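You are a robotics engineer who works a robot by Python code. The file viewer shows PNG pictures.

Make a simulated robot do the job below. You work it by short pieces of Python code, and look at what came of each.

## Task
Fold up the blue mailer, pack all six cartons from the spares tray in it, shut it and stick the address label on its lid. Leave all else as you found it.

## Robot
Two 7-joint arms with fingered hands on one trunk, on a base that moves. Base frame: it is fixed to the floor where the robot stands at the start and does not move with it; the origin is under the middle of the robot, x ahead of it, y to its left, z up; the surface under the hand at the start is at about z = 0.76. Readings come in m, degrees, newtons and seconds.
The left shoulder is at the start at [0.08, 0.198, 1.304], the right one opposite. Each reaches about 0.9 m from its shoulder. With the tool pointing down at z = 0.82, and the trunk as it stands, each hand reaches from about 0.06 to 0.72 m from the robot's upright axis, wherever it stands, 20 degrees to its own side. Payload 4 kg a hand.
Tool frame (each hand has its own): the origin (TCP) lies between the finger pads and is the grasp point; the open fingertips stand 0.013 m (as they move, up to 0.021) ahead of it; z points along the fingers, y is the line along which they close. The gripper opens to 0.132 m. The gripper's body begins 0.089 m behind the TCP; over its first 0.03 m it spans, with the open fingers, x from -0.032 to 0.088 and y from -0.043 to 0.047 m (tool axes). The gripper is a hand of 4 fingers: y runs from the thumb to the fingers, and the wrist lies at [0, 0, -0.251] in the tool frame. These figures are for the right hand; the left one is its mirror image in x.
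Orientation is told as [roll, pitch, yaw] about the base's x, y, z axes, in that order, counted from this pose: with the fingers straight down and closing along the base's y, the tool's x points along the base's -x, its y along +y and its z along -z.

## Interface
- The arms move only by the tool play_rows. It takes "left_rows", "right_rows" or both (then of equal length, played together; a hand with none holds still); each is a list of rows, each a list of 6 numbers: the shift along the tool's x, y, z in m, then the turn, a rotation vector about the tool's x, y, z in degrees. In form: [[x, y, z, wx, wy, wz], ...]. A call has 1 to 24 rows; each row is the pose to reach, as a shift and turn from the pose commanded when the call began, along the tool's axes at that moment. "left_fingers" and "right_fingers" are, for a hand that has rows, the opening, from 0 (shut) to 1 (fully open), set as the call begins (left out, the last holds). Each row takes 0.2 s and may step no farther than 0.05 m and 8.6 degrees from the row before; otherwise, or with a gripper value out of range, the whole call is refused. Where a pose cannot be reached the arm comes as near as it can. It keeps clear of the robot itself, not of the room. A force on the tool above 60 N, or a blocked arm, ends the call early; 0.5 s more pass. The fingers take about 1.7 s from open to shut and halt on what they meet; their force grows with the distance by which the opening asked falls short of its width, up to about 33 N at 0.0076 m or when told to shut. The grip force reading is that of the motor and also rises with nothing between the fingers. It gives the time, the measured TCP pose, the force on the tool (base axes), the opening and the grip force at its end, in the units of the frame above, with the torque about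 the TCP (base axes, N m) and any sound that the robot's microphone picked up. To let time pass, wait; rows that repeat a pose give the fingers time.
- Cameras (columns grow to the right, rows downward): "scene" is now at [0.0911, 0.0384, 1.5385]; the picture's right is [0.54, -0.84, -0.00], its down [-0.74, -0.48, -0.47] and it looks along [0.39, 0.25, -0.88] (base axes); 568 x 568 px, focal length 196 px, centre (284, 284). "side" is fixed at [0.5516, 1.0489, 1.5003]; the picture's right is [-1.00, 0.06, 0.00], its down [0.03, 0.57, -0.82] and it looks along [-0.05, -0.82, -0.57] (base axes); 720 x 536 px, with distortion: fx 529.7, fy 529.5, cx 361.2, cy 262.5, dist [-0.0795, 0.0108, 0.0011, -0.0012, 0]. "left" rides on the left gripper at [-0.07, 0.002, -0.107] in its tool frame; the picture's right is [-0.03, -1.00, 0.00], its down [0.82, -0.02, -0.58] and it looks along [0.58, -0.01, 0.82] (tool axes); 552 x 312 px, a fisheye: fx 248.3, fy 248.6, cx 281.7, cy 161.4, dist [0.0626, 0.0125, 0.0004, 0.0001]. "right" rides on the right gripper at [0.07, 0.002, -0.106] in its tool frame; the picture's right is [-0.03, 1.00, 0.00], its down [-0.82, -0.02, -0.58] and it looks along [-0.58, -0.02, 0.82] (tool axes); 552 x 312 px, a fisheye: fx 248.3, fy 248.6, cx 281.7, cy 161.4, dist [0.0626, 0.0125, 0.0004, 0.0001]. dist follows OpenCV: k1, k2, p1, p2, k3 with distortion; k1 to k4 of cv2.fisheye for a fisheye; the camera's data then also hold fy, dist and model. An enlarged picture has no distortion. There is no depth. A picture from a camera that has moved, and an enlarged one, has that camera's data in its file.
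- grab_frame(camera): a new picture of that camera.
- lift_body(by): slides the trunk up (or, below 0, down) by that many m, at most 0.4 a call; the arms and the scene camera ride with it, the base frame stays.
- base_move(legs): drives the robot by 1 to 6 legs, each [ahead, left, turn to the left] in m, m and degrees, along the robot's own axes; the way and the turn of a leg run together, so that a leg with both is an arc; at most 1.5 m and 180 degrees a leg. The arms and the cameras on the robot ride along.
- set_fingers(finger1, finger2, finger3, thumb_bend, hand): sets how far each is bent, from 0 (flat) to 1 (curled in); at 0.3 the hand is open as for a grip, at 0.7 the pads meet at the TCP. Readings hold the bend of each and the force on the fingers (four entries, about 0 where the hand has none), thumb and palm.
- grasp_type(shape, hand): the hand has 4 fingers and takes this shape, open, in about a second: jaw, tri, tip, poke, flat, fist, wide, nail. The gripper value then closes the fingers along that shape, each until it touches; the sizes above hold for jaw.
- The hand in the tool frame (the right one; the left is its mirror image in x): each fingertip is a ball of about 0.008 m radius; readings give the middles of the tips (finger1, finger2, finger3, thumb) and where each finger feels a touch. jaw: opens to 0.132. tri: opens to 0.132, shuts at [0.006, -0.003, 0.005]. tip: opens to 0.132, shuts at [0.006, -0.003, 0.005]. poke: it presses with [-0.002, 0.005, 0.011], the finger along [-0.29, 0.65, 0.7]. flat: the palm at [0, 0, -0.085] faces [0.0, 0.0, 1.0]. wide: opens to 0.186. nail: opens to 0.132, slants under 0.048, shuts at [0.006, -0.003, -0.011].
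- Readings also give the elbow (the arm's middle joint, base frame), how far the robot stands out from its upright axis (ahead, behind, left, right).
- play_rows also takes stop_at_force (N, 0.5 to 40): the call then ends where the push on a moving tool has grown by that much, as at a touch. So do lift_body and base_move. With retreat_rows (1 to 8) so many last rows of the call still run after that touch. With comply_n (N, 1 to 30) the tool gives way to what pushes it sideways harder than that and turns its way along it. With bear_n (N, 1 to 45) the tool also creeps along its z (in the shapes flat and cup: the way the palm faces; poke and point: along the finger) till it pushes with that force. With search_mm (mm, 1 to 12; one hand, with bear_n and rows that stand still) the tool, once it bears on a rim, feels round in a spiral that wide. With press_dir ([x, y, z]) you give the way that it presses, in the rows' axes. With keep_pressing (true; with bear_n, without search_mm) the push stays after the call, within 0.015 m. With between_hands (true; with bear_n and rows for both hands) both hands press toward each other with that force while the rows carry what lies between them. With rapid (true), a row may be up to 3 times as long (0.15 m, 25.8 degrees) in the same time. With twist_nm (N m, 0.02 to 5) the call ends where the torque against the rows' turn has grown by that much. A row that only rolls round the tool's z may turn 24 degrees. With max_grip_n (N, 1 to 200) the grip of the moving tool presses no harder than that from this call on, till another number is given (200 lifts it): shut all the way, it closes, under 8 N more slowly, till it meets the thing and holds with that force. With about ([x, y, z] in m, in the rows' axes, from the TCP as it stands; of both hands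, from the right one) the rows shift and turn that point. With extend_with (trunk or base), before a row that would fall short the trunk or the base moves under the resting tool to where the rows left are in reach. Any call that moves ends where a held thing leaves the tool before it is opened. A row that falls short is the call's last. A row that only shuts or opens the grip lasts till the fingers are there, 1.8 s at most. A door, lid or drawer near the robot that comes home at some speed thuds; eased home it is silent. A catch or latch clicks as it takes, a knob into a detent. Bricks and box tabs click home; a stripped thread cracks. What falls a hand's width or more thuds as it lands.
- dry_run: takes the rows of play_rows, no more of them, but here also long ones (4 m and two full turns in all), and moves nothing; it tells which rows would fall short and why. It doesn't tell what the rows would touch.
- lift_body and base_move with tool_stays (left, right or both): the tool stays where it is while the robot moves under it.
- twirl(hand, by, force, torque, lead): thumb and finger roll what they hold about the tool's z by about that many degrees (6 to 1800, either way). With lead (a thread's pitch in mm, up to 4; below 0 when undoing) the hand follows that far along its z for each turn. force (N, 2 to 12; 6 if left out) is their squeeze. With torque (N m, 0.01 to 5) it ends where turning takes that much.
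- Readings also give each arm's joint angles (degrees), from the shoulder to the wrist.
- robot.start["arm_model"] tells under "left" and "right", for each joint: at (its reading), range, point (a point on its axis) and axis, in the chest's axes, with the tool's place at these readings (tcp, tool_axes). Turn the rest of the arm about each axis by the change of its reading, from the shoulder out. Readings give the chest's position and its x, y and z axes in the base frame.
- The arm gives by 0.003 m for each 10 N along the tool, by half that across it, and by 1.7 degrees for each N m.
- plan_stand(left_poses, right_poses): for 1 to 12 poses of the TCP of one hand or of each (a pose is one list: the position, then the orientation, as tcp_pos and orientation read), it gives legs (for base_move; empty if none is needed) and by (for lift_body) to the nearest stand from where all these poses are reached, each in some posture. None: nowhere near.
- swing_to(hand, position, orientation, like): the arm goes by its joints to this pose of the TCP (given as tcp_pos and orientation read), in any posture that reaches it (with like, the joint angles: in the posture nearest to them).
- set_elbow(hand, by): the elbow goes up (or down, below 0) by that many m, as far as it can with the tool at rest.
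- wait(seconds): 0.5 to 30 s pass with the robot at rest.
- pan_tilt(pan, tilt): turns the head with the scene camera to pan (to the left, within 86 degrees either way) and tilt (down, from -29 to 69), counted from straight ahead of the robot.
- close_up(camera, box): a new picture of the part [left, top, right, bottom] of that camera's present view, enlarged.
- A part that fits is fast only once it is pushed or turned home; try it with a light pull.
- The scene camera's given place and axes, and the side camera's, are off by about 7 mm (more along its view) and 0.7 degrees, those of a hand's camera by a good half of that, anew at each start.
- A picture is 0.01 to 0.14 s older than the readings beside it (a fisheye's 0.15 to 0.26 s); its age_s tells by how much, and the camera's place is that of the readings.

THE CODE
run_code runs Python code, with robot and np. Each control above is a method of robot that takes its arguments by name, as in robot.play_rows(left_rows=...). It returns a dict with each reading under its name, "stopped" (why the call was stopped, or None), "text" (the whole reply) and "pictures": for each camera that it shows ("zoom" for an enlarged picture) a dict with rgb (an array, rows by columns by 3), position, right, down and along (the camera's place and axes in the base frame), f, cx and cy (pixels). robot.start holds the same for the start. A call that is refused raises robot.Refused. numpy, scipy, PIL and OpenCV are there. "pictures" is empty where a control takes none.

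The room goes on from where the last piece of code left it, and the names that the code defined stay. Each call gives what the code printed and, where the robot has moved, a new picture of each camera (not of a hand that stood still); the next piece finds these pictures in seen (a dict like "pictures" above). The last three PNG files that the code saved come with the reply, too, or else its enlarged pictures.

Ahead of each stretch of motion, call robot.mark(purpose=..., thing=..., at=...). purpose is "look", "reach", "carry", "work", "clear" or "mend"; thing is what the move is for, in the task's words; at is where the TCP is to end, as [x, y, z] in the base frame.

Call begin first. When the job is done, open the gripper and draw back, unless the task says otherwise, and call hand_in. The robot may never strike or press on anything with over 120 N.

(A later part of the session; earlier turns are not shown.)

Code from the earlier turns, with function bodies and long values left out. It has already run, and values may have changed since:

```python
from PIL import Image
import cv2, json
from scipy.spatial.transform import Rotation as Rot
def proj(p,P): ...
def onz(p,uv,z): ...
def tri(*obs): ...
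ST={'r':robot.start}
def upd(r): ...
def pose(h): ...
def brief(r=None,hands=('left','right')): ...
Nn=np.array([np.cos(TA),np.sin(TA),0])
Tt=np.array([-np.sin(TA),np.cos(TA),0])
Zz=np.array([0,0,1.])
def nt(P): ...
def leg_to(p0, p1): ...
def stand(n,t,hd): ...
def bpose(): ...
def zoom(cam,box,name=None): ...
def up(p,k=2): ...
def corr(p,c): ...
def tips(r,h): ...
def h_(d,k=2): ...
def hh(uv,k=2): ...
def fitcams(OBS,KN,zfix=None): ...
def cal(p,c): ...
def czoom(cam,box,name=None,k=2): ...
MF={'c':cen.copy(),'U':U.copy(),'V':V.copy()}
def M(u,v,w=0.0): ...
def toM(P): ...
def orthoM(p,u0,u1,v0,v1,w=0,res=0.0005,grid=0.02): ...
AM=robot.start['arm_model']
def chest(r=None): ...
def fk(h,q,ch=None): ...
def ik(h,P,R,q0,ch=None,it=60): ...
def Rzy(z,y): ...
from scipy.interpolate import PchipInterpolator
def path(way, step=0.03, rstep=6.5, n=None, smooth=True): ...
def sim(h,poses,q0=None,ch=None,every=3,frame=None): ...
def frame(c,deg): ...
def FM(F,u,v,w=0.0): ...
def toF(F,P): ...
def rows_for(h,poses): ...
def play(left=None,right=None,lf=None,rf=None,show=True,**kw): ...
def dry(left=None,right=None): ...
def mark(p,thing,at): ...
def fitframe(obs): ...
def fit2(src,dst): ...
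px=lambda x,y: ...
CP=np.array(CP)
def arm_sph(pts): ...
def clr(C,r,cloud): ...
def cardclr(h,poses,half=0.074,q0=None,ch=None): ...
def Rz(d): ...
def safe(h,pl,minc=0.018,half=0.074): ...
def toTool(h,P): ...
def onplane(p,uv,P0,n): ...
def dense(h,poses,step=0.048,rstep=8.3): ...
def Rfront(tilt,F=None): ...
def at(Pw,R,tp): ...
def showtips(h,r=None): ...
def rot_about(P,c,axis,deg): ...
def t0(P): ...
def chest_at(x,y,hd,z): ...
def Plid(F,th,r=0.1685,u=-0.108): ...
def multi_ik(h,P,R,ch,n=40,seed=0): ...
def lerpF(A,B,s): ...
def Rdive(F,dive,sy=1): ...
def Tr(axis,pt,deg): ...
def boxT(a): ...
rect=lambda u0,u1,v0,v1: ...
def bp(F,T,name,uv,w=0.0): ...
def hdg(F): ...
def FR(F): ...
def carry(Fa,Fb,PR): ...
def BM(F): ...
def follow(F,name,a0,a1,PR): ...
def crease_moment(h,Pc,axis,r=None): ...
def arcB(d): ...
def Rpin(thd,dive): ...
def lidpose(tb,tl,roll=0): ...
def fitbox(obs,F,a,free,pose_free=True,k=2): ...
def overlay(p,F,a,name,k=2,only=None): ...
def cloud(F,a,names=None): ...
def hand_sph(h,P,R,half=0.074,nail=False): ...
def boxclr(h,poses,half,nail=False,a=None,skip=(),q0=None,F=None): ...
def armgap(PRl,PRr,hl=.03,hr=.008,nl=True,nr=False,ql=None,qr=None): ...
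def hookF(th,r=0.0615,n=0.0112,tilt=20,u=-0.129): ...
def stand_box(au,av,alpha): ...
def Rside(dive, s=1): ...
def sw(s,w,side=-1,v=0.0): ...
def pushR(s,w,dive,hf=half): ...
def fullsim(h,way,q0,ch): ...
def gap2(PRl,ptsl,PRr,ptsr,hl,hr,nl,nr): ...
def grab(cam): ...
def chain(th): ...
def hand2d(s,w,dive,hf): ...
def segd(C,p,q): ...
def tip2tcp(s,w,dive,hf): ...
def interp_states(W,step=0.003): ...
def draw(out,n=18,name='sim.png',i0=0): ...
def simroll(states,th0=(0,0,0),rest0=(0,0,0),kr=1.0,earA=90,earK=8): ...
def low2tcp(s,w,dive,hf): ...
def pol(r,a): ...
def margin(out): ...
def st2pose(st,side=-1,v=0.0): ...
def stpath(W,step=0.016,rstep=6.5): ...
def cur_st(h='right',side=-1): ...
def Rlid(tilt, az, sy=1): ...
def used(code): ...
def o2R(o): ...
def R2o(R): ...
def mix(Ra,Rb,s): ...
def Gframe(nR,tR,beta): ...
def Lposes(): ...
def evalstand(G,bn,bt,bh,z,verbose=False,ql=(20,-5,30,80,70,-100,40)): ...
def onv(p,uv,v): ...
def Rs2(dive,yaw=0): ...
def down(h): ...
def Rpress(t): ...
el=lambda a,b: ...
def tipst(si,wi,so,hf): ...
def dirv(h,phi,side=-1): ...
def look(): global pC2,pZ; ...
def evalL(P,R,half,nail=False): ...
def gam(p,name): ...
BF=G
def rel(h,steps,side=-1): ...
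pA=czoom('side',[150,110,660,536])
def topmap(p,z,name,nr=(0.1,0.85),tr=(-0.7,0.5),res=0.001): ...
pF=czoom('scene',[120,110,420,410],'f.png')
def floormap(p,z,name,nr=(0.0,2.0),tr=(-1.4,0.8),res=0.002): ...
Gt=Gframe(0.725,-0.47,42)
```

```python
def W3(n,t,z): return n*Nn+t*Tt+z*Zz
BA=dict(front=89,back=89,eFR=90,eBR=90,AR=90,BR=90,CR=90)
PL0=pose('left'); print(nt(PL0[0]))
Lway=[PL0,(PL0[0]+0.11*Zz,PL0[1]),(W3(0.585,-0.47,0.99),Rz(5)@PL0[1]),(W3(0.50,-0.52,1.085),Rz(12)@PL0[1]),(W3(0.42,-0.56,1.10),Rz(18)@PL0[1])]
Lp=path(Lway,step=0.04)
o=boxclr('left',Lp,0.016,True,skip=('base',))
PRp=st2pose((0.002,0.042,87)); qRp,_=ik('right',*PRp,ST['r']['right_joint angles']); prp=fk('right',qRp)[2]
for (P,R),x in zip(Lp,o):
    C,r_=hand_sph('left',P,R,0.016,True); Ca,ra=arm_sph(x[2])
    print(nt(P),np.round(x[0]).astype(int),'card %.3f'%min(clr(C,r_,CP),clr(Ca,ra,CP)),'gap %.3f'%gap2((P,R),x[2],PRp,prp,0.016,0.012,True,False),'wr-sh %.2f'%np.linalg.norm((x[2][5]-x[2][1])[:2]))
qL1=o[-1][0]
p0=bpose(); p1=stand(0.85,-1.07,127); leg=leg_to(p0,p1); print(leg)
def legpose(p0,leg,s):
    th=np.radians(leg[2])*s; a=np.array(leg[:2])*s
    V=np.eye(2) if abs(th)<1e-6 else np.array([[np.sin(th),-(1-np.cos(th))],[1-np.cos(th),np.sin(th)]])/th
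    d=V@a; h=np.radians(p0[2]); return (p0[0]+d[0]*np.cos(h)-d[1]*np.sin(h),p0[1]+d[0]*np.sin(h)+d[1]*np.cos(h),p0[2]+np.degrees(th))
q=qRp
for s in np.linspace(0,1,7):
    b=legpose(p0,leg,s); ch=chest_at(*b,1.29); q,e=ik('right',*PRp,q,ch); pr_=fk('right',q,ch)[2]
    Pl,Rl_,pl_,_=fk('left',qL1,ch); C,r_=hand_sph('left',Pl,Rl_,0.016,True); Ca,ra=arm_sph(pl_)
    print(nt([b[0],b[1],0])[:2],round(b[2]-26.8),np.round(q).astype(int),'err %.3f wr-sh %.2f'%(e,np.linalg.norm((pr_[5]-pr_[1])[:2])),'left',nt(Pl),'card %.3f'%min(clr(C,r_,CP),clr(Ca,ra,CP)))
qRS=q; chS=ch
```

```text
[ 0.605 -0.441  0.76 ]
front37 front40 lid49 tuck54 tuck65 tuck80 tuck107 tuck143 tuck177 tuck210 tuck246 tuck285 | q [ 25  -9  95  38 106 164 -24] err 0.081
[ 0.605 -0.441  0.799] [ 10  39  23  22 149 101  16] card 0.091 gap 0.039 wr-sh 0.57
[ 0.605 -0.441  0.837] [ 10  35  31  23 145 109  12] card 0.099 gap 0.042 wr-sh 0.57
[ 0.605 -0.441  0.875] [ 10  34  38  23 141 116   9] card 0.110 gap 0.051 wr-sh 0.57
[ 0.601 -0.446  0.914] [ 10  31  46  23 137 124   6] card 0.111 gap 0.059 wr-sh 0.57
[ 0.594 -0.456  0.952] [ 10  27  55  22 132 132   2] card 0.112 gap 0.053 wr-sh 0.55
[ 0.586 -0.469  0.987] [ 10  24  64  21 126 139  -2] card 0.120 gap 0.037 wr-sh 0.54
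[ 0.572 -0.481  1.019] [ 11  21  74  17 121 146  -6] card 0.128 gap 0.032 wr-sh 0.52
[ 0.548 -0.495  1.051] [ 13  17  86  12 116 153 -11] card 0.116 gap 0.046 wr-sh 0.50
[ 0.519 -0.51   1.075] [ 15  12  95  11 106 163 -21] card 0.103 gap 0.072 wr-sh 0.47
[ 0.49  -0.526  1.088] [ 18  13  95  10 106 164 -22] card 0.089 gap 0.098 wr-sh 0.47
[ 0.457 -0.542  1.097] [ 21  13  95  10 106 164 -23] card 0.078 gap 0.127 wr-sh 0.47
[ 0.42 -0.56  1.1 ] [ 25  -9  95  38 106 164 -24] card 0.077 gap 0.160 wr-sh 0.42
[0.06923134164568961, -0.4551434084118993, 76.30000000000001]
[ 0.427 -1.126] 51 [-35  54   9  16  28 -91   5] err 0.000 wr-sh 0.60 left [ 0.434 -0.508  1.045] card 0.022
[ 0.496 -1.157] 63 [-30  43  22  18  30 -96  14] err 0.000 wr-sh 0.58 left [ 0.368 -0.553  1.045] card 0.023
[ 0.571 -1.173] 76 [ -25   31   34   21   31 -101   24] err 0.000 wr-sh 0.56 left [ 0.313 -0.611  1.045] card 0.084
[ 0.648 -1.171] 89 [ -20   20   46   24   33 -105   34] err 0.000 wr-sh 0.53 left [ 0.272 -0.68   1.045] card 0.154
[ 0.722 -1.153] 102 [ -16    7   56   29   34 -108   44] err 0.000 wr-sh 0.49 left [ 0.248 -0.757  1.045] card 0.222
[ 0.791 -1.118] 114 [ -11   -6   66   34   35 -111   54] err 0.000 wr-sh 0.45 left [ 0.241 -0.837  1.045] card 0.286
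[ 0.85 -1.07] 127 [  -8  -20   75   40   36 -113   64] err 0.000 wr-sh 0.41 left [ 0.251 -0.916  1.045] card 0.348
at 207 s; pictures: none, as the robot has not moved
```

```python
Lway=[PL0,(PL0[0]+0.10*Zz,PL0[1]),(W3(0.57,-0.455,0.92),Rz(3)@PL0[1]),(W3(0.51,-0.51,0.965),Rz(8)@PL0[1]),(W3(0.475,-0.60,0.975),Rz(12)@PL0[1]),(W3(0.455,-0.645,0.975),Rz(14)@PL0[1])]
Lp=path(Lway,step=0.04)
o=boxclr('left',Lp,0.016,True,skip=('base',))
for (P,R),x in zip(Lp,o):
    C,r_=hand_sph('left',P,R,0.016,True); Ca,ra=arm_sph(x[2])
    print(nt(P),np.round(x[0]).astype(int),'card %.3f'%min(clr(C,r_,CP),clr(Ca,ra,CP)),'gap %.3f'%gap2((P,R),x[2],PRp,prp,0.016,0.012,True,False),'wr-sh %.2f'%np.linalg.norm((x[2][5]-x[2][1])[:2]))
qL1=o[-1][0]
for s in np.linspace(0,1,5):
    b=legpose(p0,leg,s); ch=chest_at(*b,1.29)
    Pl,Rl_,pl_,_=fk('left',qL1,ch); C,r_=hand_sph('left',Pl,Rl_,0.016,True); Ca,ra=arm_sph(pl_)
    print('left',nt(Pl),'card %.3f'%min(clr(C,r_,CP),clr(Ca,ra,CP)))
MF.update(Gt); RE,LP=Lposes(); Ppark=(M(0.36,-0.06,0.16),RE); MF.update(BF)
qP,e=ik('left',*Ppark,[20,0,35,65,89,-130,44],chS); print(nt(Ppark[0]),np.round(qP),e)
for s in np.linspace(0,1,9):
    q=qL1*(1-s)+qP*s; Pl,Rl_,pl_,_=fk('left',q,chS); C,r_=hand_sph('left',Pl,Rl_,0.016,True)
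    print(np.round(q).astype(int),nt(Pl),'z',nt(Rl_[:,2]),'card %.3f'%clr(C,r_,CP))
```

```text
front37 front39 lid51 front71 front92 front114 front130 front141 front153 front166 AR180 | q [ 15 -45  95  70 106 164 -18] err 0.013
[ 0.605 -0.441  0.799] [ 10  39  23  22 149 101  16] card 0.091 gap 0.039 wr-sh 0.57
[ 0.605 -0.441  0.836] [ 10  36  31  23 145 109  12] card 0.099 gap 0.042 wr-sh 0.57
[ 0.603 -0.441  0.871] [ 10  33  38  24 142 116   9] card 0.107 gap 0.050 wr-sh 0.57
[ 0.583 -0.448  0.904] [ 12  27  48  25 137 124   4] card 0.093 gap 0.059 wr-sh 0.55
[ 0.561 -0.461  0.93 ] [ 13  20  59  26 132 131   0] card 0.074 gap 0.070 wr-sh 0.53
[ 0.534 -0.481  0.951] [ 15  11  71  27 127 138  -5] card 0.058 gap 0.073 wr-sh 0.50
[ 0.511 -0.508  0.964] [ 16   0  82  29 123 144  -8] card 0.051 gap 0.076 wr-sh 0.47
[ 0.497 -0.54   0.97 ] [ 16 -11  92  32 120 147  -9] card 0.047 gap 0.079 wr-sh 0.43
[ 0.484 -0.576  0.974] [ 16 -23  95  44 113 156 -15] card 0.033 gap 0.087 wr-sh 0.40
[ 0.47  -0.611  0.975] [ 15 -33  95  57 106 164 -20] card 0.031 gap 0.098 wr-sh 0.36
[ 0.455 -0.645  0.975] [ 15 -45  95  70 106 164 -18] card 0.053 gap 0.116 wr-sh 0.32
left [ 0.457 -0.643  0.962] card 0.055
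left [ 0.405 -0.7    0.962] card 0.102
left [ 0.374 -0.772  0.962] card 0.183
left [ 0.368 -0.85   0.962] card 0.258
left [ 0.388 -0.926  0.962] card 0.334
[ 0.407 -0.837  0.924] [  29.  -17.   67.   56.  122. -164.   70.] 4.895914473450589e-05
[ 15 -45  95  70 106 164 -18] [ 0.388 -0.926  0.962] z [-0.029  0.022 -0.999] card 0.334
[ 17 -41  91  68 108 123  -7] [ 0.254 -0.992  0.989] z [-0.505 -0.237 -0.83 ] card 0.368
[ 19 -38  88  66 110  82   4] [ 0.144 -0.989  1.079] z [-0.884 -0.222 -0.412] card 0.364
[ 20 -34  84  65 112  41  15] [ 0.101 -0.921  1.184] z [-0.996  0.059  0.065] card 0.362
[ 22 -31  81  63 114   0  26] [ 0.138 -0.819  1.253] z [-0.787  0.474  0.395] card 0.361
[ 24 -27  77  61 116 -41  37] [ 0.235 -0.732  1.25 ] z [-0.339  0.832  0.439] card 0.301
[ 25 -24  74  60 118 -82  48] [ 0.345 -0.702  1.173] z [0.159 0.97  0.183] card 0.206
[  27  -20   70   58  120 -123   59] [ 0.415 -0.742  1.048] z [ 0.496  0.828 -0.261] card 0.189
[  29  -17   67   56  122 -164   70] [ 0.407 -0.837  0.923] z [ 0.525  0.473 -0.707] card 0.258
at 207 s; pictures: none, as the robot has not moved
```

```python
mark('reach','blue mailer, locked right wall',PRp[0])
Pl,Rl_=pose('left')
r=play(left=[(Pl+0.02*Zz,Rl_),(Pl+0.05*Zz,Rl_)],right=rel('right',[(0.002,0.014),(0.010,0.016)]),show=False); showtips('right')
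PL0=pose('left')
Lway=[PL0,(W3(0.605,-0.441,0.86),PL0[1]),(W3(0.57,-0.455,0.92),Rz(6)@PL0[1]),(W3(0.52,-0.51,0.96),Rz(18)@PL0[1]),(W3(0.48,-0.61,0.96),Rz(32)@PL0[1])]
Lp=path(Lway,step=0.038)
o=sim('left',Lp,every=0); print([round(min(clr(*hand_sph('left',P,R,0.016,True),CP),clr(*arm_sph(x[2]),CP)),3) for (P,R),x in zip(Lp,o)],np.round(o[-1][0]),o[-1][1])
PRp=st2pose((0.0025,0.042,88))
Rp=path([pose('right'),st2pose((0.0025,0.072,88)),PRp],n=3)
r=play(left=Lp[:3],right=Rp,show=False); showtips('right')
r=play(left=Lp[3:],right=[PRp]*(len(Lp)-3),rf=0.0,max_grip_n=25); showtips('right')
```

```text
tips [[-0.108, -0.0194, 0.0766], [-0.1081, 0.0162, 0.0769], [-0.151, 0.0168, 0.0757], [-0.1504, -0.0198, 0.0751]] F(uvw) [-0.4  0.5 -0.6] ff [0.0, 0.1, 0.0, 0.1, 0.1, 0.1]
[np.float64(0.098), np.float64(0.105), np.float64(0.096), np.float64(0.078), np.float64(0.067), np.float64(0.06), np.float64(0.05), np.float64(0.035), np.float64(0.046)] [ 14. -33.  95.  56. 109. 161.   3.] 5.0992046468948565e-05
  tips [[-0.1, -0.0177, 0.0395], [-0.1001, 0.0179, 0.0398], [-0.1429, 0.0184, 0.0384], [-0.1423, -0.0182, 0.0378]] F(uvw) [-0.1  0.4 -0.5] ff [0.0, 0.1, 0.0, 0.1, 0.1, 0.0]
t 213.0 stopped: None | base [0.8883, -0.8125, 77.5] chest z 1.2909
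  left [0.7036, -0.3313, 0.9609] [0.1, -0.2, -103.2] F [-0.1, 0.2, -1.5] open 0.015 grip 0.0 ff [0.0, 0.0, 0.1, 0.0, 0.0, 0.0] elbow [0.7098, -0.6177, 1.104] q [14.1, -34.2, 96.6, 54.8, 108.0, 161.6, 3.5]
  right [0.8593, -0.2187, 0.8056] [2.1, 0.2, 44.9] F [-1.0, -0.1, 0.5] open 0.0116 grip 25.2 ff [20.8, 21.9, 22.6, 0.0, 20.1, 0.1] elbow [0.9773, -0.4969, 1.1486] q [-35.5, 54.5, 8.2, 16.8, 28.5, -92.6, 5.2]
  TEXT: left joints allow a turn about the tool's z of: [170.0, -170.0] | right joints allow a turn about the tool's z of: [170.0, -180.0] | stops so far: 2
  tips [[-0.1149, -0.019, 0.0396], [-0.1142, 0.0171, 0.0381], [-0.1337, 0.017, 0.038], [-0.1345, -0.0189, 0.0385]] F(uvw) [ 0.6 -0.8  0.5] ff [20.8, 21.9, 22.6, 0.0, 20.1, 0.1]
  touch [[0.0184, 0.0032, 0.0033], [-0.0186, 0.0033, 0.005], [-0.0178, -0.0072, 0.0046], [0.0184, -0.0075, 0.0028]]
at 213 s; pictures: scene, right, left, side
```

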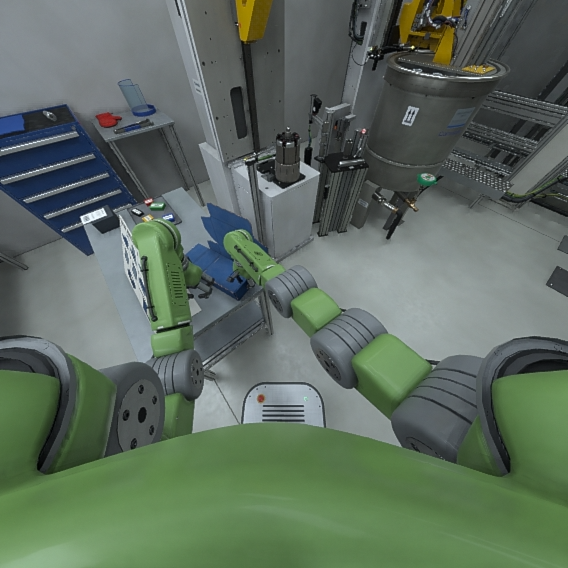

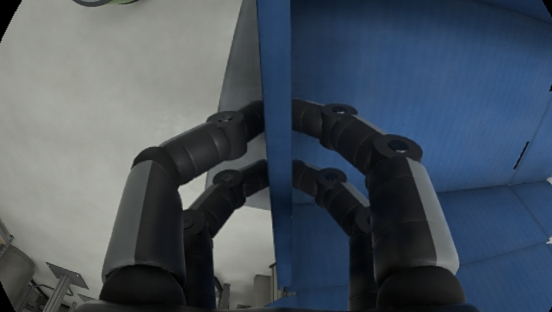

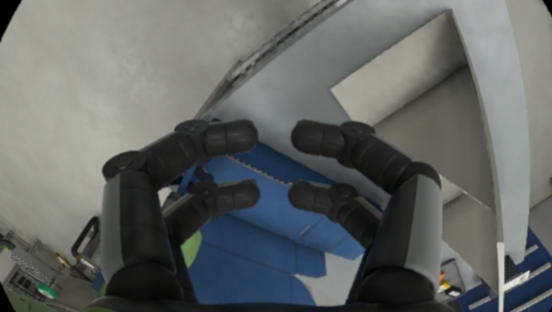

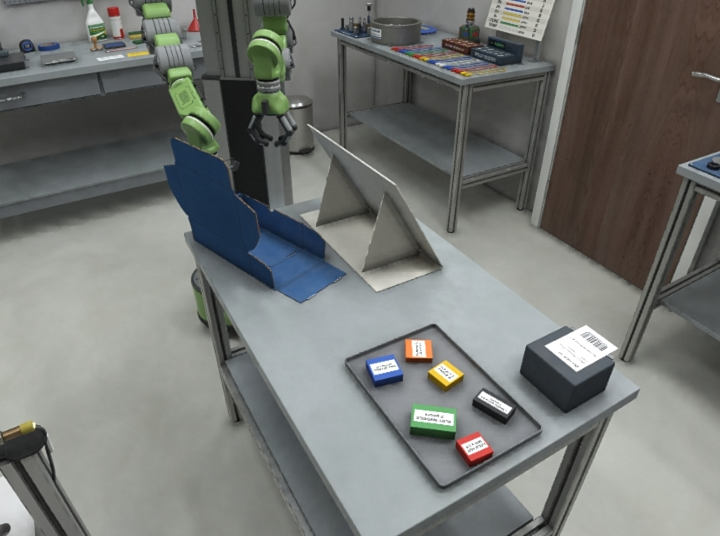

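```python
p0=bpose(); leg=leg_to(p0,stand(0.85,-1.07,127)); print(leg)
mark('carry','blue mailer',pose('right')[0])
r=upd(robot.base_move(legs=[leg],tool_stays='right')); brief(r); showtips('right'); print([l for l in r['text'].split('\n') if not l.startswith(('left_','right_'))])
b=bpose(); print(nt([b[0],b[1],0]),b[2]-26.8)
```

```text
[0.06923134164568961, -0.4551434084118993, 76.30000000000001]
t 224.3 stopped: None | base [1.2321, -0.5765, 154.4] chest z 1.2901
  left [0.7238, -0.6439, 0.9609] [0.1, -0.3, -26.0] F [-0.4, -0.9, 0.2] open 0.015 grip 0.2 ff [0.0, 0.0, 0.0, 0.1, 0.1, 0.1] elbow [1.0033, -0.7009, 1.1072] q [14.1, -33.8, 96.4, 54.7, 107.6, 162.0, 3.1]
  right [0.8487, -0.2263, 0.8074] [1.7, 0.1, 46.1] F [-0.6, 0.0, -0.6] open 0.0116 grip 25.3 ff [20.4, 22.5, 22.9, 0.1, 20.0, 0.0] elbow [1.149, -0.3253, 1.063] q [-7.4, -18.2, 72.6, 41.6, 37.8, -115.7, 64.0]
  tips [[-0.1132, -0.032, 0.0414], [-0.1117, 0.004, 0.0399], [-0.1312, 0.0044, 0.0399], [-0.1328, -0.0315, 0.0404]] F(uvw) [ 0.4 -0.4 -0.6] ff [20.4, 22.5, 22.9, 0.1, 20.0, 0.0]
  touch [[0.0176, 0.0032, 0.004], [-0.0179, 0.0024, 0.0045], [-0.0178, -0.0071, 0.0037], [0.0186, -0.0071, 0.0027]]
['time_s: 224.3', 'trunk travel left (down, up): [-0.7, 0.14]', 'robot x, y, heading: [1.2321, -0.5765, 154.4]', 'stands out: [0.554, 0.275, 0.353, 0.275]', 'chest position: [1.2321, -0.5724, 1.2901]', 'chest axes: [[-0.9017, 0.4324, -0.0015], [-0.4324, -0.9017, -0.0003], [-0.0015, 0.0003, 1.0]]', 'head pan, tilt: [0.0, 58.1]', 'stops so far: 2', 'cut short: leg 1']
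[ 0.84 -1.07  0.  ] 127.60000000000001
at 224 s; pictures: scene, right, left, side
```

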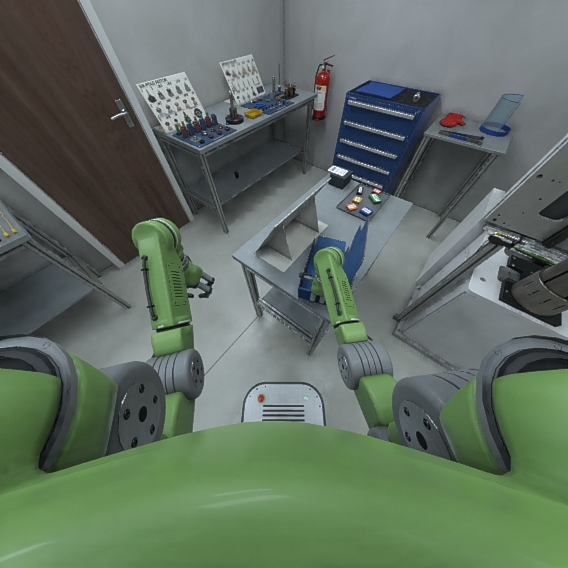

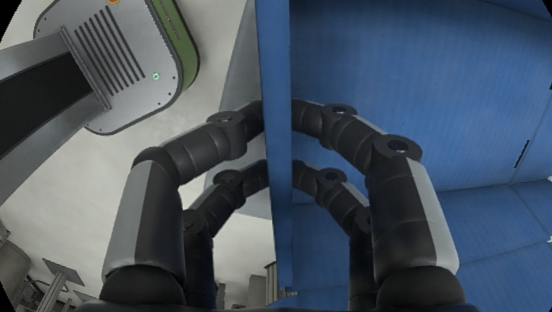

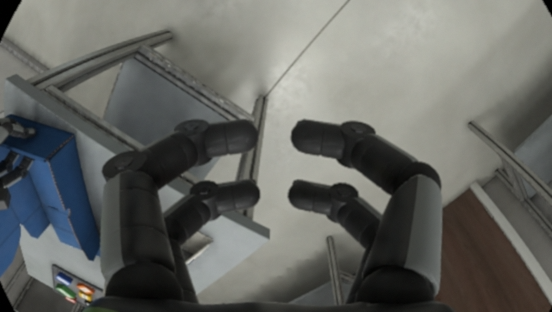

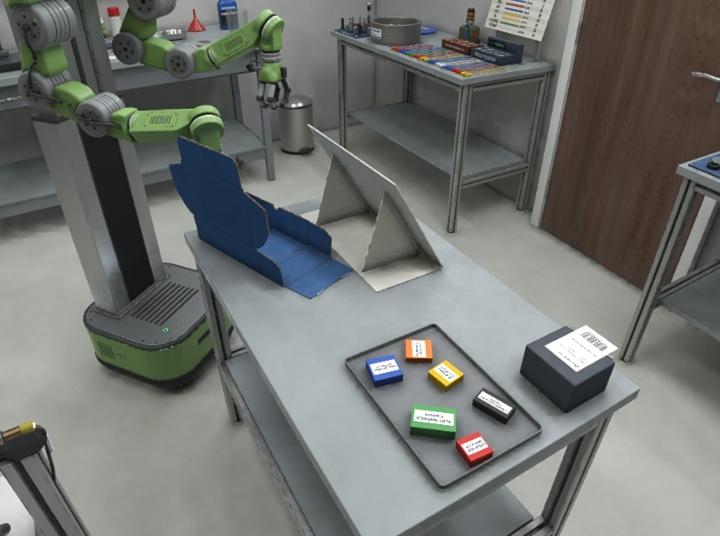

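```python
def boxfromhand():
    T_=tips(ST['r'],'right'); c=T_.mean(0); U=(T_[0]+T_[1]-T_[2]-T_[3]); V=(T_[1]+T_[2]-T_[0]-T_[3]); 
    a_=np.degrees(np.arctan2(V[1],V[0]))+90; F=frame([0,0,0.7635],a_); F['c'][:2]=(c+0.1218*F['U']+0.001*F['V'])[:2]; return F
BF=boxfromhand(); MF.update(BF); print(nt(BF['c']),hdg(BF)-26.8)
pS=czoom('side',[160,125,370,320],'s.png'); overlay(pS,BF,BA,'s.png')
pC=czoom('scene',[285,205,385,315]); overlay(pC,BF,BA,'c.png')
```

```text
[ 0.614 -0.472  0.764] 110.535493372271
at 224 s; pictures: s.png, c.png
```

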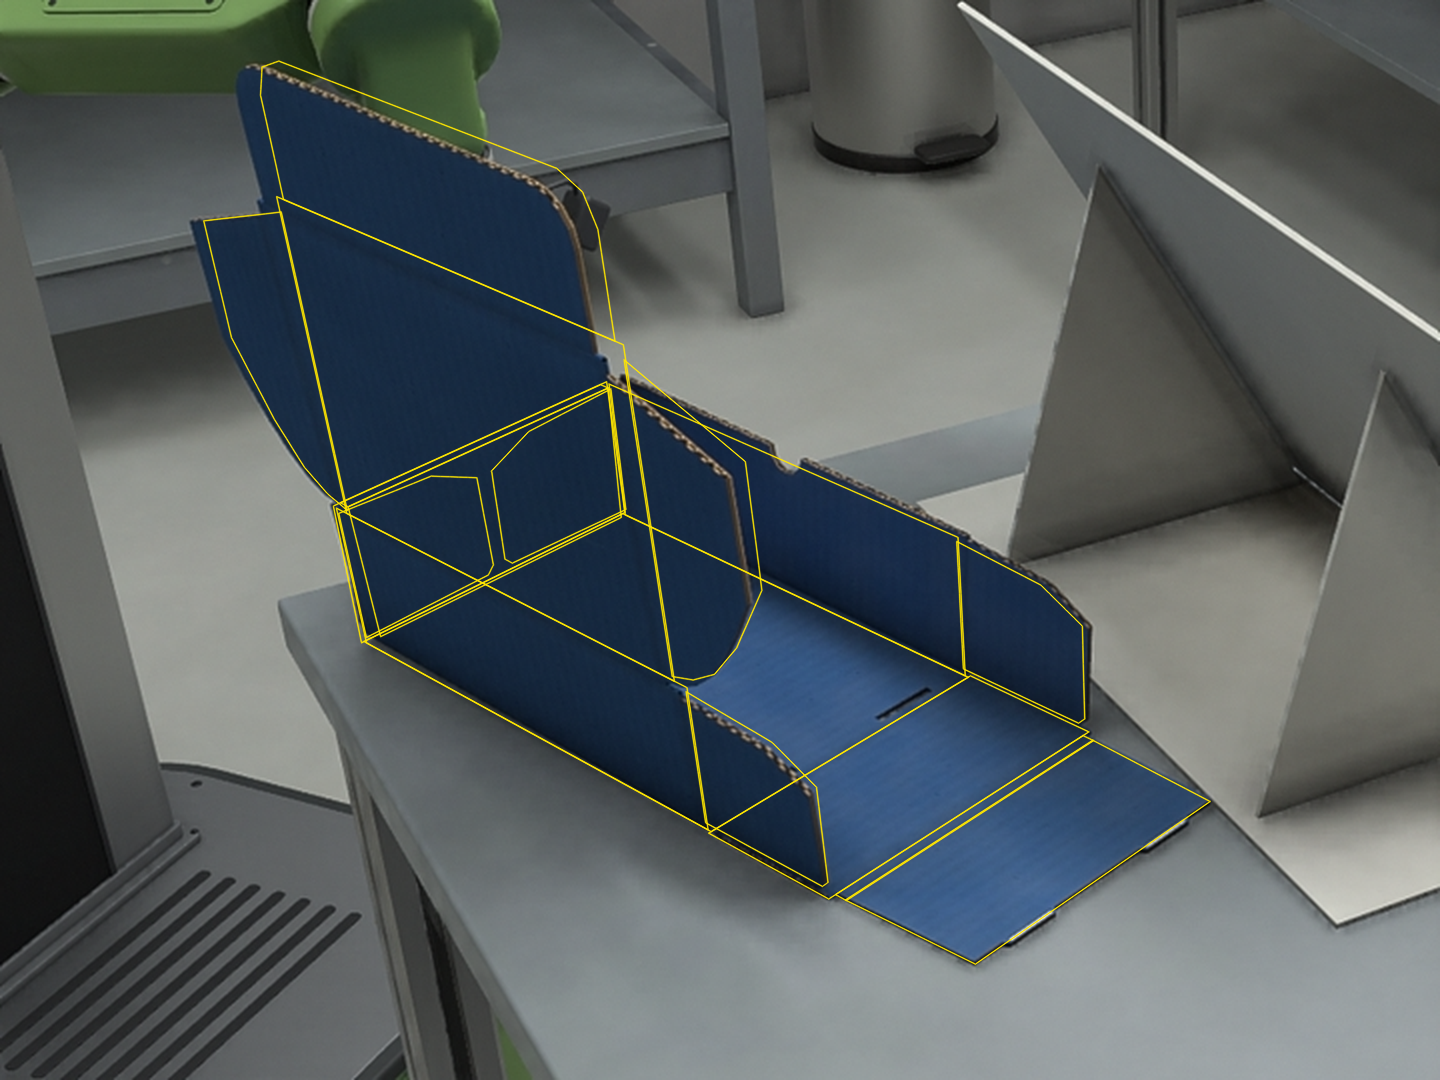

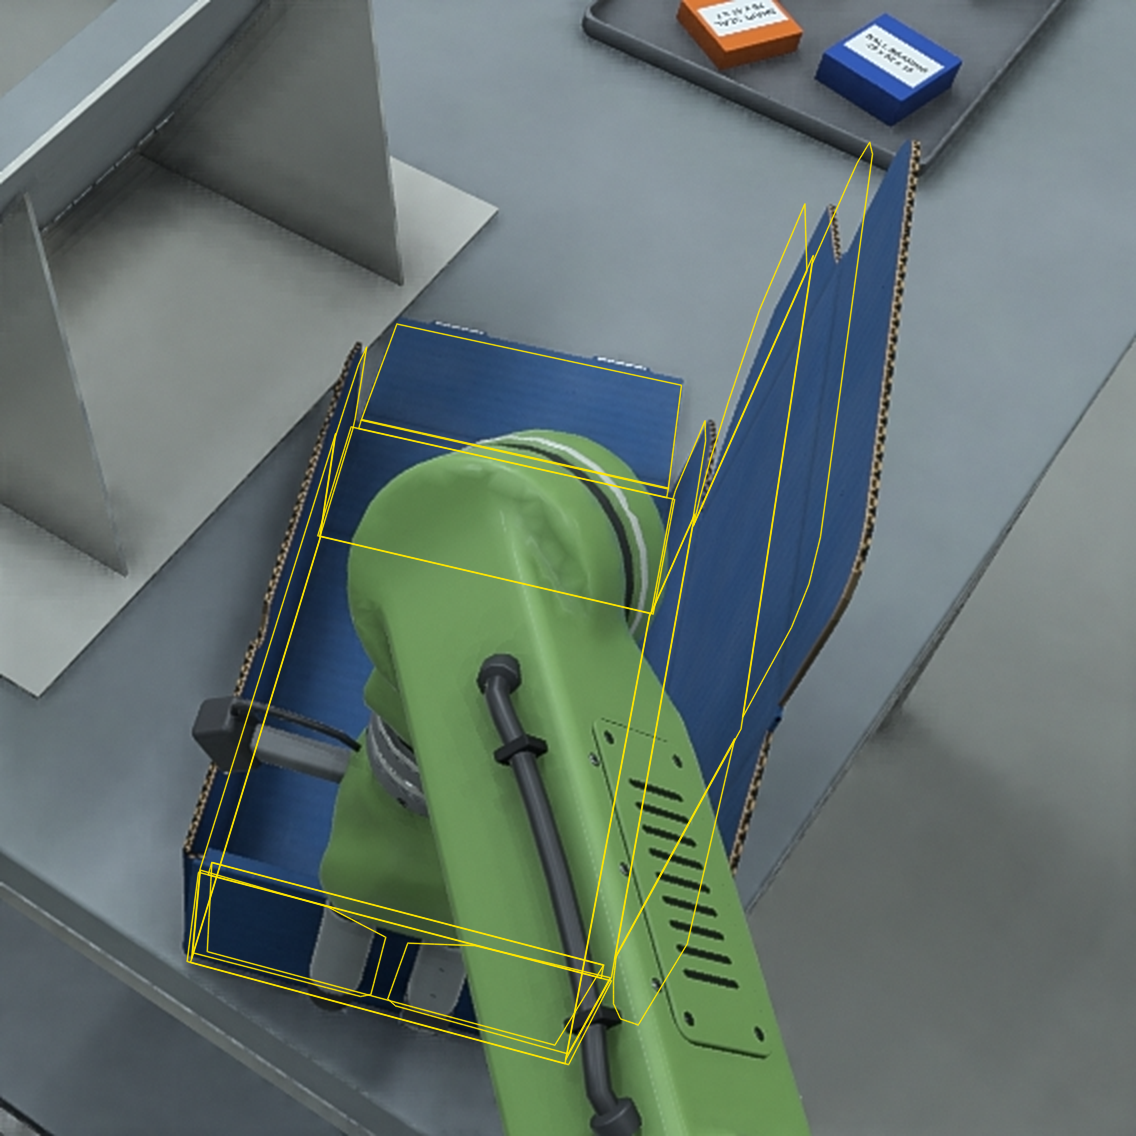

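```python
BA.update(front=86,back=86,lid=-1)
PRh=pose('right'); relP=toM(PRh[0]); relR=BM(BF).T@PRh[1]; print(relP,np.linalg.det(BM(BF)))
def handfor(F): return (FM(F,*relP),BM(F)@relR)
def Fr(nR,tR,Urel): return Gframe(nR,tR,Urel-180)
Rw=nt(M(-0.122,0)); print(Rw)
nn,tt=np.meshgrid(np.arange(0.25,0.4425,0.006),np.arange(-0.556,-0.129,0.006)); PLATE=np.stack([W3(a_,b_,0.763) for a_,b_ in zip(nn.ravel(),tt.ravel())])
from scipy.spatial import cKDTree
OBS=cKDTree(np.r_[PLATE,CP])
def boxgap(F,a=None): 
    cl=cloud(F,a or BA); return OBS.query(np.concatenate(list(cl.values())))[0].min()
way=np.array([(Rw[0],Rw[1],hdg(BF)-26.8),(0.715,-0.572,116),(0.79,-0.55,130),(0.858,-0.535,150),(0.885,-0.525,172),(0.872,-0.515,194),(0.81,-0.495,211),(0.725,-0.47,222)])
d=np.maximum(np.linalg.norm(np.diff(way[:,:2],axis=0),axis=1)/0.025,np.abs(np.diff(way[:,2]))/6); s=np.r_[0,np.cumsum(d)]
n_=int(np.ceil(s[-1]))+1; x=np.linspace(0,1,n_+1)[1:]; x=0.75*x+0.25*(3*x*x-2*x**3)
FS=[Fr(*w) for w in PchipInterpolator(s,way)(x*s[-1])]; Rp=[handfor(F) for F in FS]
o=sim('right',Rp,every=0)
for F,x_ in zip(FS,o):
    cl=cloud(F,BA); ca=arm_sph(x_[2]); print(nt(FM(F,-0.122,0))[:2],round(hdg(F)%360-26.8),'gap %.3f'%boxgap(F),'com',nt(FM(F,0.03,0.03))[:2],np.round(x_[0]).astype(int),'err %.3f'%x_[1],'wr-sh %.2f'%np.linalg.norm((x_[2][5]-x_[2][1])[:2]),'arm-lid %.3f'%min(clr(*ca,cl[k]) for k in('dR','tuck','lid')))
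MF.update(FS[-1]); RE,LP=Lposes(); Ppark=(M(0.36,-0.02,0.10),RE); MF.update(BF)
qP,e=ik('left',*Ppark,[20,0,35,65,89,-130,44]); print(nt(Ppark[0]),np.round(qP),e)
```

```text
[-0.1198799  -0.00090245  0.0439    ] -1.0
[ 0.657 -0.586  0.764]
[ 0.675 -0.582] 112 gap 0.013 com [ 0.646 -0.43 ] [  -5  -20   73   43   38 -116   61] err 0.000 wr-sh 0.41 arm-lid 0.064
[ 0.694 -0.577] 114 gap 0.022 com [ 0.661 -0.426] [  -3  -23   74   45   39 -117   57] err 0.000 wr-sh 0.40 arm-lid 0.066
[ 0.714 -0.572] 116 gap 0.028 com [ 0.675 -0.422] [   0  -25   75   48   39 -117   52] err 0.000 wr-sh 0.39 arm-lid 0.066
[ 0.736 -0.566] 119 gap 0.032 com [ 0.688 -0.419] [   3  -27   75   50   40 -118   46] err 0.000 wr-sh 0.38 arm-lid 0.066
[ 0.758 -0.559] 123 gap 0.033 com [ 0.7   -0.415] [   7  -29   75   52   40 -119   39] err 0.000 wr-sh 0.37 arm-lid 0.066
[ 0.781 -0.552] 128 gap 0.032 com [ 0.711 -0.414] [  10  -30   74   54   41 -119   31] err 0.000 wr-sh 0.37 arm-lid 0.066
[ 0.803 -0.547] 133 gap 0.031 com [ 0.721 -0.415] [  14  -30   74   56   42 -120   23] err 0.000 wr-sh 0.36 arm-lid 0.066
[ 0.827 -0.542] 139 gap 0.031 com [ 0.732 -0.42 ] [  18  -31   73   57   42 -121   13] err 0.000 wr-sh 0.36 arm-lid 0.066
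[ 0.848 -0.538] 146 gap 0.031 com [ 0.739 -0.427] [  21  -31   72   59   43 -122    4] err 0.000 wr-sh 0.36 arm-lid 0.066
[ 0.862 -0.534] 152 gap 0.029 com [ 0.742 -0.436] [  24  -30   71   60   44 -123   -4] err 0.000 wr-sh 0.36 arm-lid 0.066
[ 0.872 -0.531] 158 gap 0.028 com [ 0.742 -0.447] [  26  -30   70   61   45 -124  -12] err 0.000 wr-sh 0.36 arm-lid 0.066
[ 0.881 -0.528] 165 gap 0.031 com [ 0.742 -0.459] [  27  -29   69   61   45 -125  -19] err 0.000 wr-sh 0.36 arm-lid 0.066
[ 0.885 -0.525] 171 gap 0.033 com [ 0.74  -0.472] [  28  -28   68   61   46 -125  -26] err 0.000 wr-sh 0.36 arm-lid 0.066
[ 0.884 -0.523] 177 gap 0.037 com [ 0.734 -0.486] [  28  -27   67   61   46 -126  -31] err 0.000 wr-sh 0.37 arm-lid 0.066
[ 0.881 -0.52 ] 183 gap 0.033 com [ 0.728 -0.5  ] [  27  -26   66   61   47 -127  -37] err 0.000 wr-sh 0.37 arm-lid 0.066
[ 0.876 -0.518] 190 gap 0.025 com [ 0.721 -0.513] [  27  -24   65   61   47 -127  -42] err 0.000 wr-sh 0.37 arm-lid 0.066
[ 0.869 -0.514] 196 gap 0.019 com [ 0.715 -0.526] [  26  -22   63   61   47 -128  -47] err 0.000 wr-sh 0.38 arm-lid 0.066
[ 0.851 -0.507] 202 gap 0.033 com [ 0.699 -0.537] [  23  -19   62   59   47 -128  -51] err 0.000 wr-sh 0.39 arm-lid 0.066
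[ 0.825 -0.5  ] 208 gap 0.053 com [ 0.677 -0.545] [  20  -15   60   57   47 -127  -54] err 0.000 wr-sh 0.41 arm-lid 0.066
[ 0.803 -0.493] 212 gap 0.058 com [ 0.658 -0.549] [  17  -12   58   54   46 -127  -56] err 0.000 wr-sh 0.42 arm-lid 0.066
[ 0.782 -0.487] 216 gap 0.059 com [ 0.641 -0.551] [  15   -8   56   52   46 -126  -57] err 0.000 wr-sh 0.43 arm-lid 0.066
[ 0.762 -0.481] 218 gap 0.057 com [ 0.625 -0.552] [  13   -4   54   50   45 -125  -59] err 0.000 wr-sh 0.45 arm-lid 0.066
[ 0.743 -0.475] 221 gap 0.052 com [ 0.608 -0.551] [  11    0   52   47   45 -124  -60] err 0.000 wr-sh 0.46 arm-lid 0.066
[ 0.725 -0.47 ] 222 gap 0.042 com [ 0.592 -0.549] [  10    3   50   45   44 -122  -60] err 0.000 wr-sh 0.47 arm-lid 0.066
[ 0.38  -0.807  0.863] [  25.   -2.   43.   59.  105. -147.   52.] 1.7118655177989764e-05
at 224 s; pictures: none, as the robot has not moved
```

```python
way=np.array([(Rw[0],Rw[1],hdg(BF)-26.8),(0.718,-0.572,115),(0.793,-0.55,129),(0.86,-0.535,149),(0.888,-0.526,172),(0.882,-0.518,194),(0.82,-0.495,211),(0.735,-0.46,222)])
d=np.maximum(np.linalg.norm(np.diff(way[:,:2],axis=0),axis=1)/0.025,np.abs(np.diff(way[:,2]))/6); s=np.r_[0,np.cumsum(d)]
x=np.linspace(0,1,25)[1:]; x=0.75*x+0.25*(3*x*x-2*x**3)
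FS=[Fr(*w) for w in PchipInterpolator(s,way)(x*s[-1])]; Rp=[handfor(F) for F in FS]; print([round(boxgap(F),3) for F in FS])
MF.update(FS[-1]); RE,LP=Lposes(); Ppark=(M(0.35,-0.02,0.10),RE); MF.update(BF)
qP,e=ik('left',*Ppark,[20,0,35,65,89,-130,44]); print(nt(Ppark[0]),np.round(qP),e)
mark('reach','blue mailer, left ears',Ppark[0])
r=upd(robot.swing_to(hand='left',position=[float(v) for v in Ppark[0]],orientation=[float(v) for v in R2o(RE)],like=[float(v) for v in qP])); brief(r)
r=upd(robot.grasp_type(shape='wide',hand='left')); print(r['left_fingertips'],r['left_opening'])
```

```text
[np.float64(0.017), np.float64(0.027), np.float64(0.036), np.float64(0.042), np.float64(0.042), np.float64(0.04), np.float64(0.038), np.float64(0.037), np.float64(0.036), np.float64(0.033), np.float64(0.032), np.float64(0.034), np.float64(0.036), np.float64(0.041), np.float64(0.038), np.float64(0.033), np.float64(0.03), np.float64(0.041), np.float64(0.06), np.float64(0.066), np.float64(0.063), np.float64(0.06), np.float64(0.053), np.float64(0.042)]
[ 0.398 -0.791  0.863] [  22.   -3.   42.   62.  103. -144.   52.] 4.10834699111418e-06
t 226.9 stopped: stopped (left hand): the arm was blocked (arm near the robot's body); the commanded pose is now the measured one | base [1.2321, -0.5766, 154.4] chest z 1.2907
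  left [0.6412, -0.7151, 0.877] [-25.4, -26.4, -103.1] F [0.8, -0.1, 0.4] open 0.0149 grip 0.0 ff [0.0, 0.1, 0.0, 0.0, 0.0, 0.0] elbow [1.066, -0.7168, 1.0313] q [12.0, -38.7, 68.8, 75.9, 127.0, 94.9, -35.1]
  right [0.8468, -0.2249, 0.8053] [1.7, 0.0, 46.1] F [-0.1, 0.8, -0.7] open 0.0116 grip 25.1 ff [20.6, 22.5, 23.0, 0.1, 19.9, 0.0] elbow [1.1472, -0.3288, 1.0642] q [-7.4, -18.1, 72.5, 41.5, 37.8, -115.6, 64.0]
[[-0.0178, 0.0968, -0.0096], [0.0178, 0.0967, -0.0076], [0.0183, -0.0984, -0.0095], [-0.0194, -0.0984, -0.0125]] 0.182
at 228 s; pictures: scene, left, side
```

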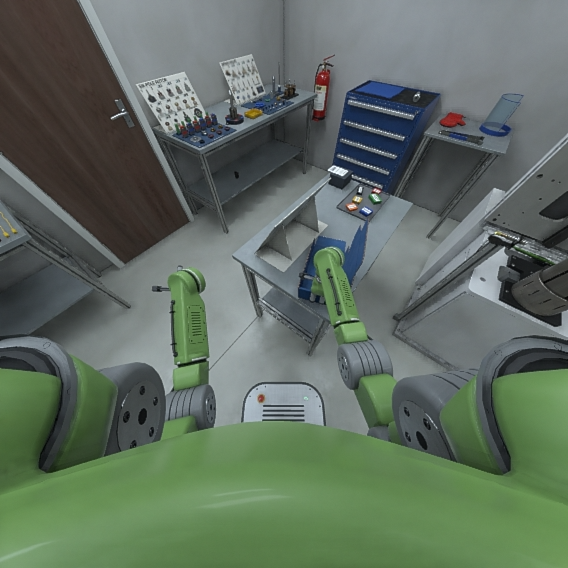

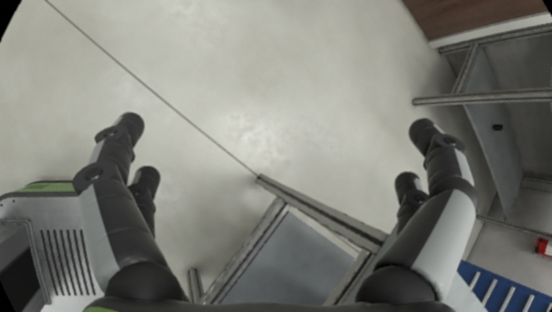

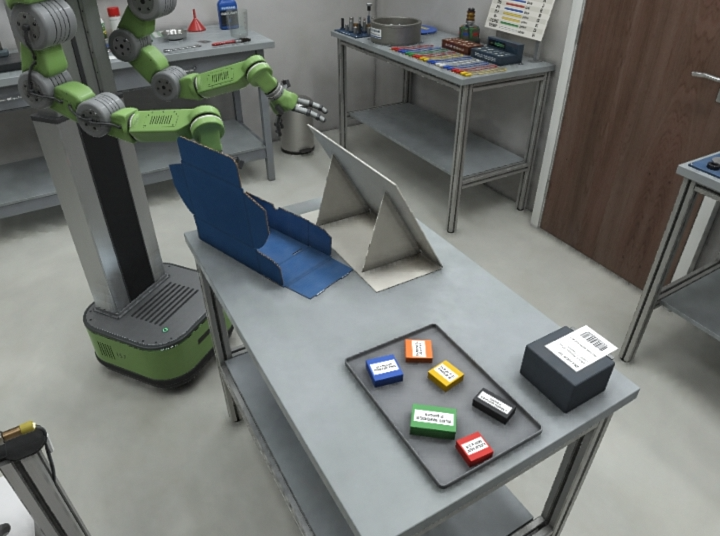

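```python
q0=np.array(ST['r']['left_joint angles'])
qv=np.array([27,-12,48,60,114,-35,10.])
for a_,b_ in((q0,qv),(qv,qP)):
    A_=fk('left',a_)[0]; B_=fk('left',b_)[0]
    for s in np.linspace(0,1,6):
        q=a_*(1-s)+b_*s; Pl,Rl_,pl_,_=fk('left',q); C,r_=hand_sph('left',Pl,Rl_,0.1); dv=(B_-A_)/np.linalg.norm(B_-A_); e=Pl-A_; e-=dv*(e@dv)
        print(np.round(q).astype(int),nt(Pl),'z',nt(Rl_[:,2]),'dev %.2f card %.3f maxt %.3f'%(np.linalg.norm(e),clr(C,r_,CP),(C@Tt+r_).max()))
```

```text
[ 12 -39  69  76 127  95 -35] [ 0.25  -0.93   0.879] z [-0.589 -0.032 -0.807] dev 0.00 card 0.316 maxt -0.838
[ 15 -33  65  73 124  69 -26] [ 0.163 -0.924  0.93 ] z [-0.843  0.003 -0.537] dev 0.07 card 0.326 maxt -0.827
[ 18 -28  61  70 122  43 -17] [ 0.108 -0.897  0.99 ] z [-0.964  0.127 -0.232] dev 0.10 card 0.332 maxt -0.797
[ 21 -23  56  66 119  17  -8] [ 0.089 -0.853  1.041] z [-0.944  0.329  0.032] dev 0.10 card 0.336 maxt -0.754
[ 24 -17  52  63 117  -9   1] [ 0.101 -0.8    1.069] z [-0.797  0.572  0.195] dev 0.06 card 0.290 maxt -0.710
[ 27 -12  48  60 114 -35  10] [ 0.136 -0.752  1.063] z [-0.555  0.802  0.221] dev 0.00 card 0.223 maxt -0.683
[ 27 -12  48  60 114 -35  10] [ 0.136 -0.752  1.063] z [-0.555  0.802  0.221] dev 0.00 card 0.223 maxt -0.683
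[ 26 -10  47  60 112 -57  18] [ 0.211 -0.705  1.056] z [-0.248  0.954  0.168] dev 0.07 card 0.149 maxt -0.665
[ 25  -8  46  61 110 -79  27] [ 0.286 -0.686  1.024] z [0.063 0.998 0.014] dev 0.10 card 0.134 maxt -0.666
[  24   -7   45   61  107 -100   35] [ 0.349 -0.696  0.974] z [ 0.321  0.923 -0.212] dev 0.10 card 0.142 maxt -0.645
[  23   -5   44   62  105 -122   44] [ 0.388 -0.733  0.916] z [ 0.484  0.739 -0.469] dev 0.06 card 0.118 maxt -0.657
[  22   -3   42   62  103 -144   52] [ 0.396 -0.791  0.863] z [ 0.526  0.473 -0.707] dev 0.00 card 0.159 maxt -0.698
at 228 s; pictures: none, as the robot has not moved
```

```python
Pv,Rv=fk('left',qv)[:2]
mark('mend','left arm posture for the left ears',Pv)
r=upd(robot.swing_to(hand='left',position=[float(v) for v in Pv],orientation=[float(v) for v in R2o(Rv)],like=[float(v) for v in qv])); brief(r)
```

```text
Traceback (most recent call last):
  File "code155", line 3, in <module>
    r=upd(robot.swing_to(hand='left',position=[float(v) for v in Pv],orientation=[float(v) for v in R2o(Rv)],like=[float(v) for v in qv])); brief(r)
          ~~~~~~~~~~~~~~^^^^^^^^^^^^^^^^^^^^^^^^^^^^^^^^^^^^^^^^^^^^^^^^^^^^^^^^^^^^^^^^^^^^^^^^^^^^^^^^^^^^^^^^^^^^^^^^^^^^^^^^^^^^^^^^^
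Refused: it found no way there; nothing moved
at 228 s; pictures: scene, side
```

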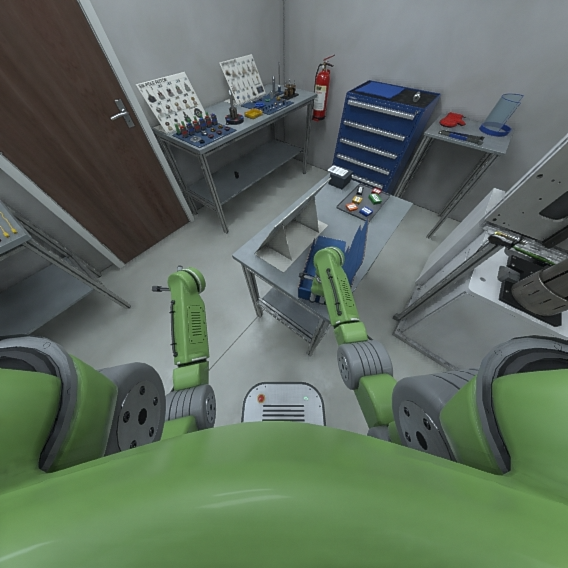

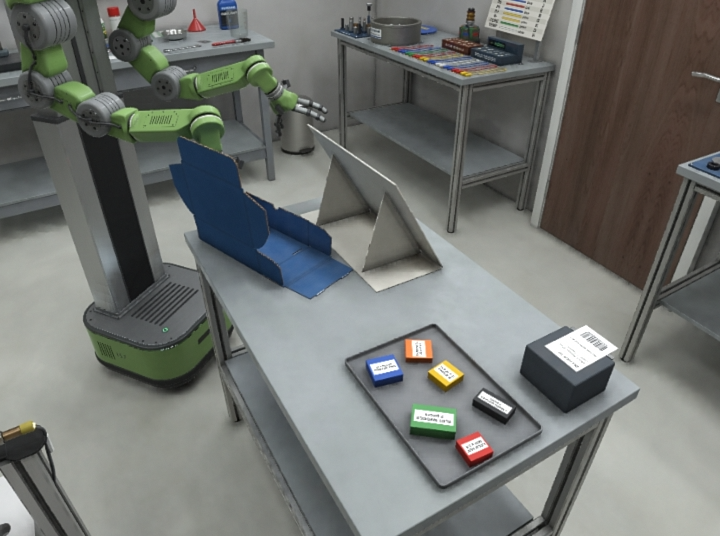

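```python
def jpath(h,qs,n):
    qs=np.array(qs,float); P0,Ra=pose(h); Pf,Rf=fk(h,qs[0])[:2]; dP=P0-Pf; dR=Rot.from_matrix(Ra@Rf.T).as_rotvec()
    f=PchipInterpolator(np.linspace(0,1,len(qs)),qs); out=[]
    for s in np.linspace(0,1,n+1)[1:]:
        P,R=fk(h,f(s))[:2]; out.append((P+dP*(1-s),Rot.from_rotvec(dR*(1-s)).as_matrix()@R))
    return out
qm=np.array([21,-17,52,62,120,35,-14.])
Lp=jpath('left',[q0,qm,qv],16)
prev=pose('left'); st_=[]
for P,R in Lp: st_.append((round(np.linalg.norm(P-prev[0]),3),round(np.degrees(Rot.from_matrix(prev[1].T@R).magnitude()),1))); prev=(P,R)
print(st_)
o=sim('left',Lp,every=0); print([np.round(x[0]).astype(int).tolist() for x in o[::3]])
dry(left=Lp)
```

```text
[(np.float64(0.031), np.float64(5.3)), (np.float64(0.03), np.float64(5.4)), (np.float64(0.029), np.float64(5.5)), (np.float64(0.028), np.float64(5.6)), (np.float64(0.027), np.float64(5.7)), (np.float64(0.026), np.float64(5.9)), (np.float64(0.025), np.float64(6.2)), (np.float64(0.026), np.float64(6.5)), (np.float64(0.026), np.float64(6.7)), (np.float64(0.025), np.float64(6.8)), (np.float64(0.025), np.float64(7.0)), (np.float64(0.025), np.float64(7.1)), (np.float64(0.025), np.float64(7.3)), (np.float64(0.026), np.float64(7.5)), (np.float64(0.028), np.float64(7.7)), (np.float64(0.029), np.float64(7.9))]
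[[13, -35, 66, 73, 126, 88, -32], [17, -24, 57, 68, 123, 67, -25], [20, -17, 49, 66, 121, 44, -18], [23, -12, 44, 66, 123, 20, -13], [25, -15, 55, 55, 130, -9, -13], [27, -18, 64, 44, 123, -37, 0]]
every row is in reach
left fingertips at the last pose, as now bent (base frame): [[0.42, -0.701, 1.06], [0.416, -0.691, 1.026], [0.515, -0.527, 1.062], [0.522, -0.538, 1.097]]
at 228 s; pictures: scene, side
```

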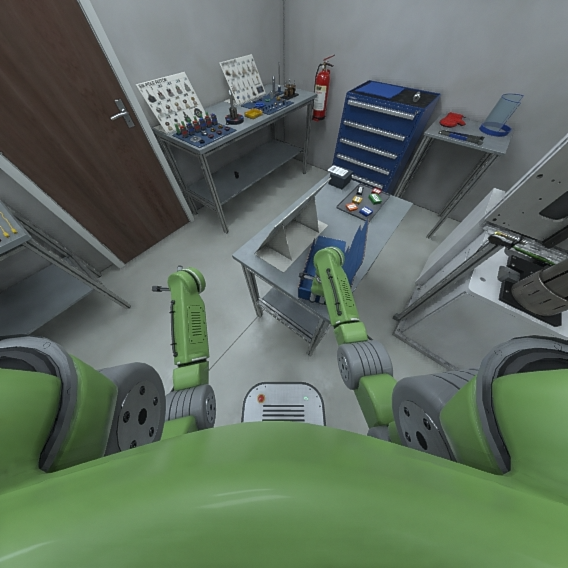

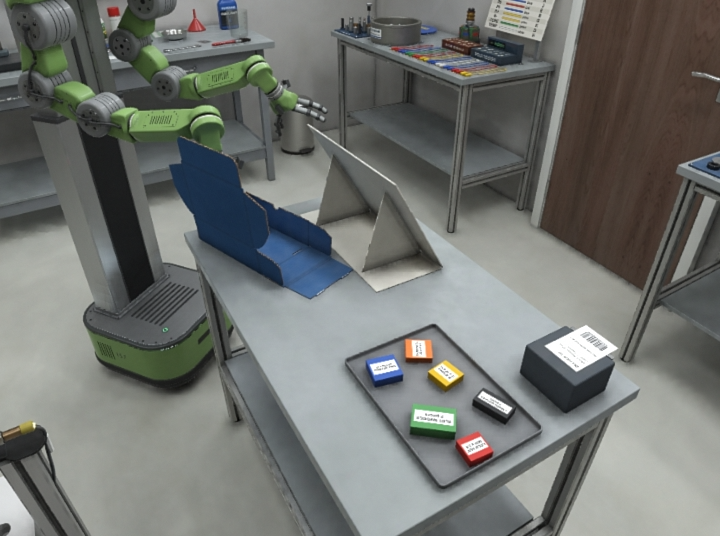

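```python
r=play(left=Lp)
```

```text
t 232.2 stopped: None | base [1.2321, -0.5766, 154.4] chest z 1.2899
  left [0.4575, -0.6104, 1.0645] [-139.7, -73.2, -70.2] F [-0.3, -0.5, -0.5] open 0.1842 grip 0.1 ff [0.0, 0.0, 0.0, 0.0, 0.1, 0.1] elbow [0.9808, -0.7193, 1.0386] q [27.4, -17.6, 63.3, 45.8, 121.7, -37.1, 2.3]
  right [0.8472, -0.2252, 0.8056] [1.7, 0.1, 46.1] F [0.0, -0.3, -0.1] open 0.0112 grip 25.1 ff [20.0, 22.5, 23.5, 0.0, 19.2, 0.0] elbow [1.1462, -0.3288, 1.0602] q [-7.4, -18.2, 72.6, 41.6, 37.8, -115.7, 64.0]
  TEXT: left joints allow a turn about the tool's z of: [190.0, -190.0] | stops so far: 3
at 232 s; pictures: scene, left, side
```

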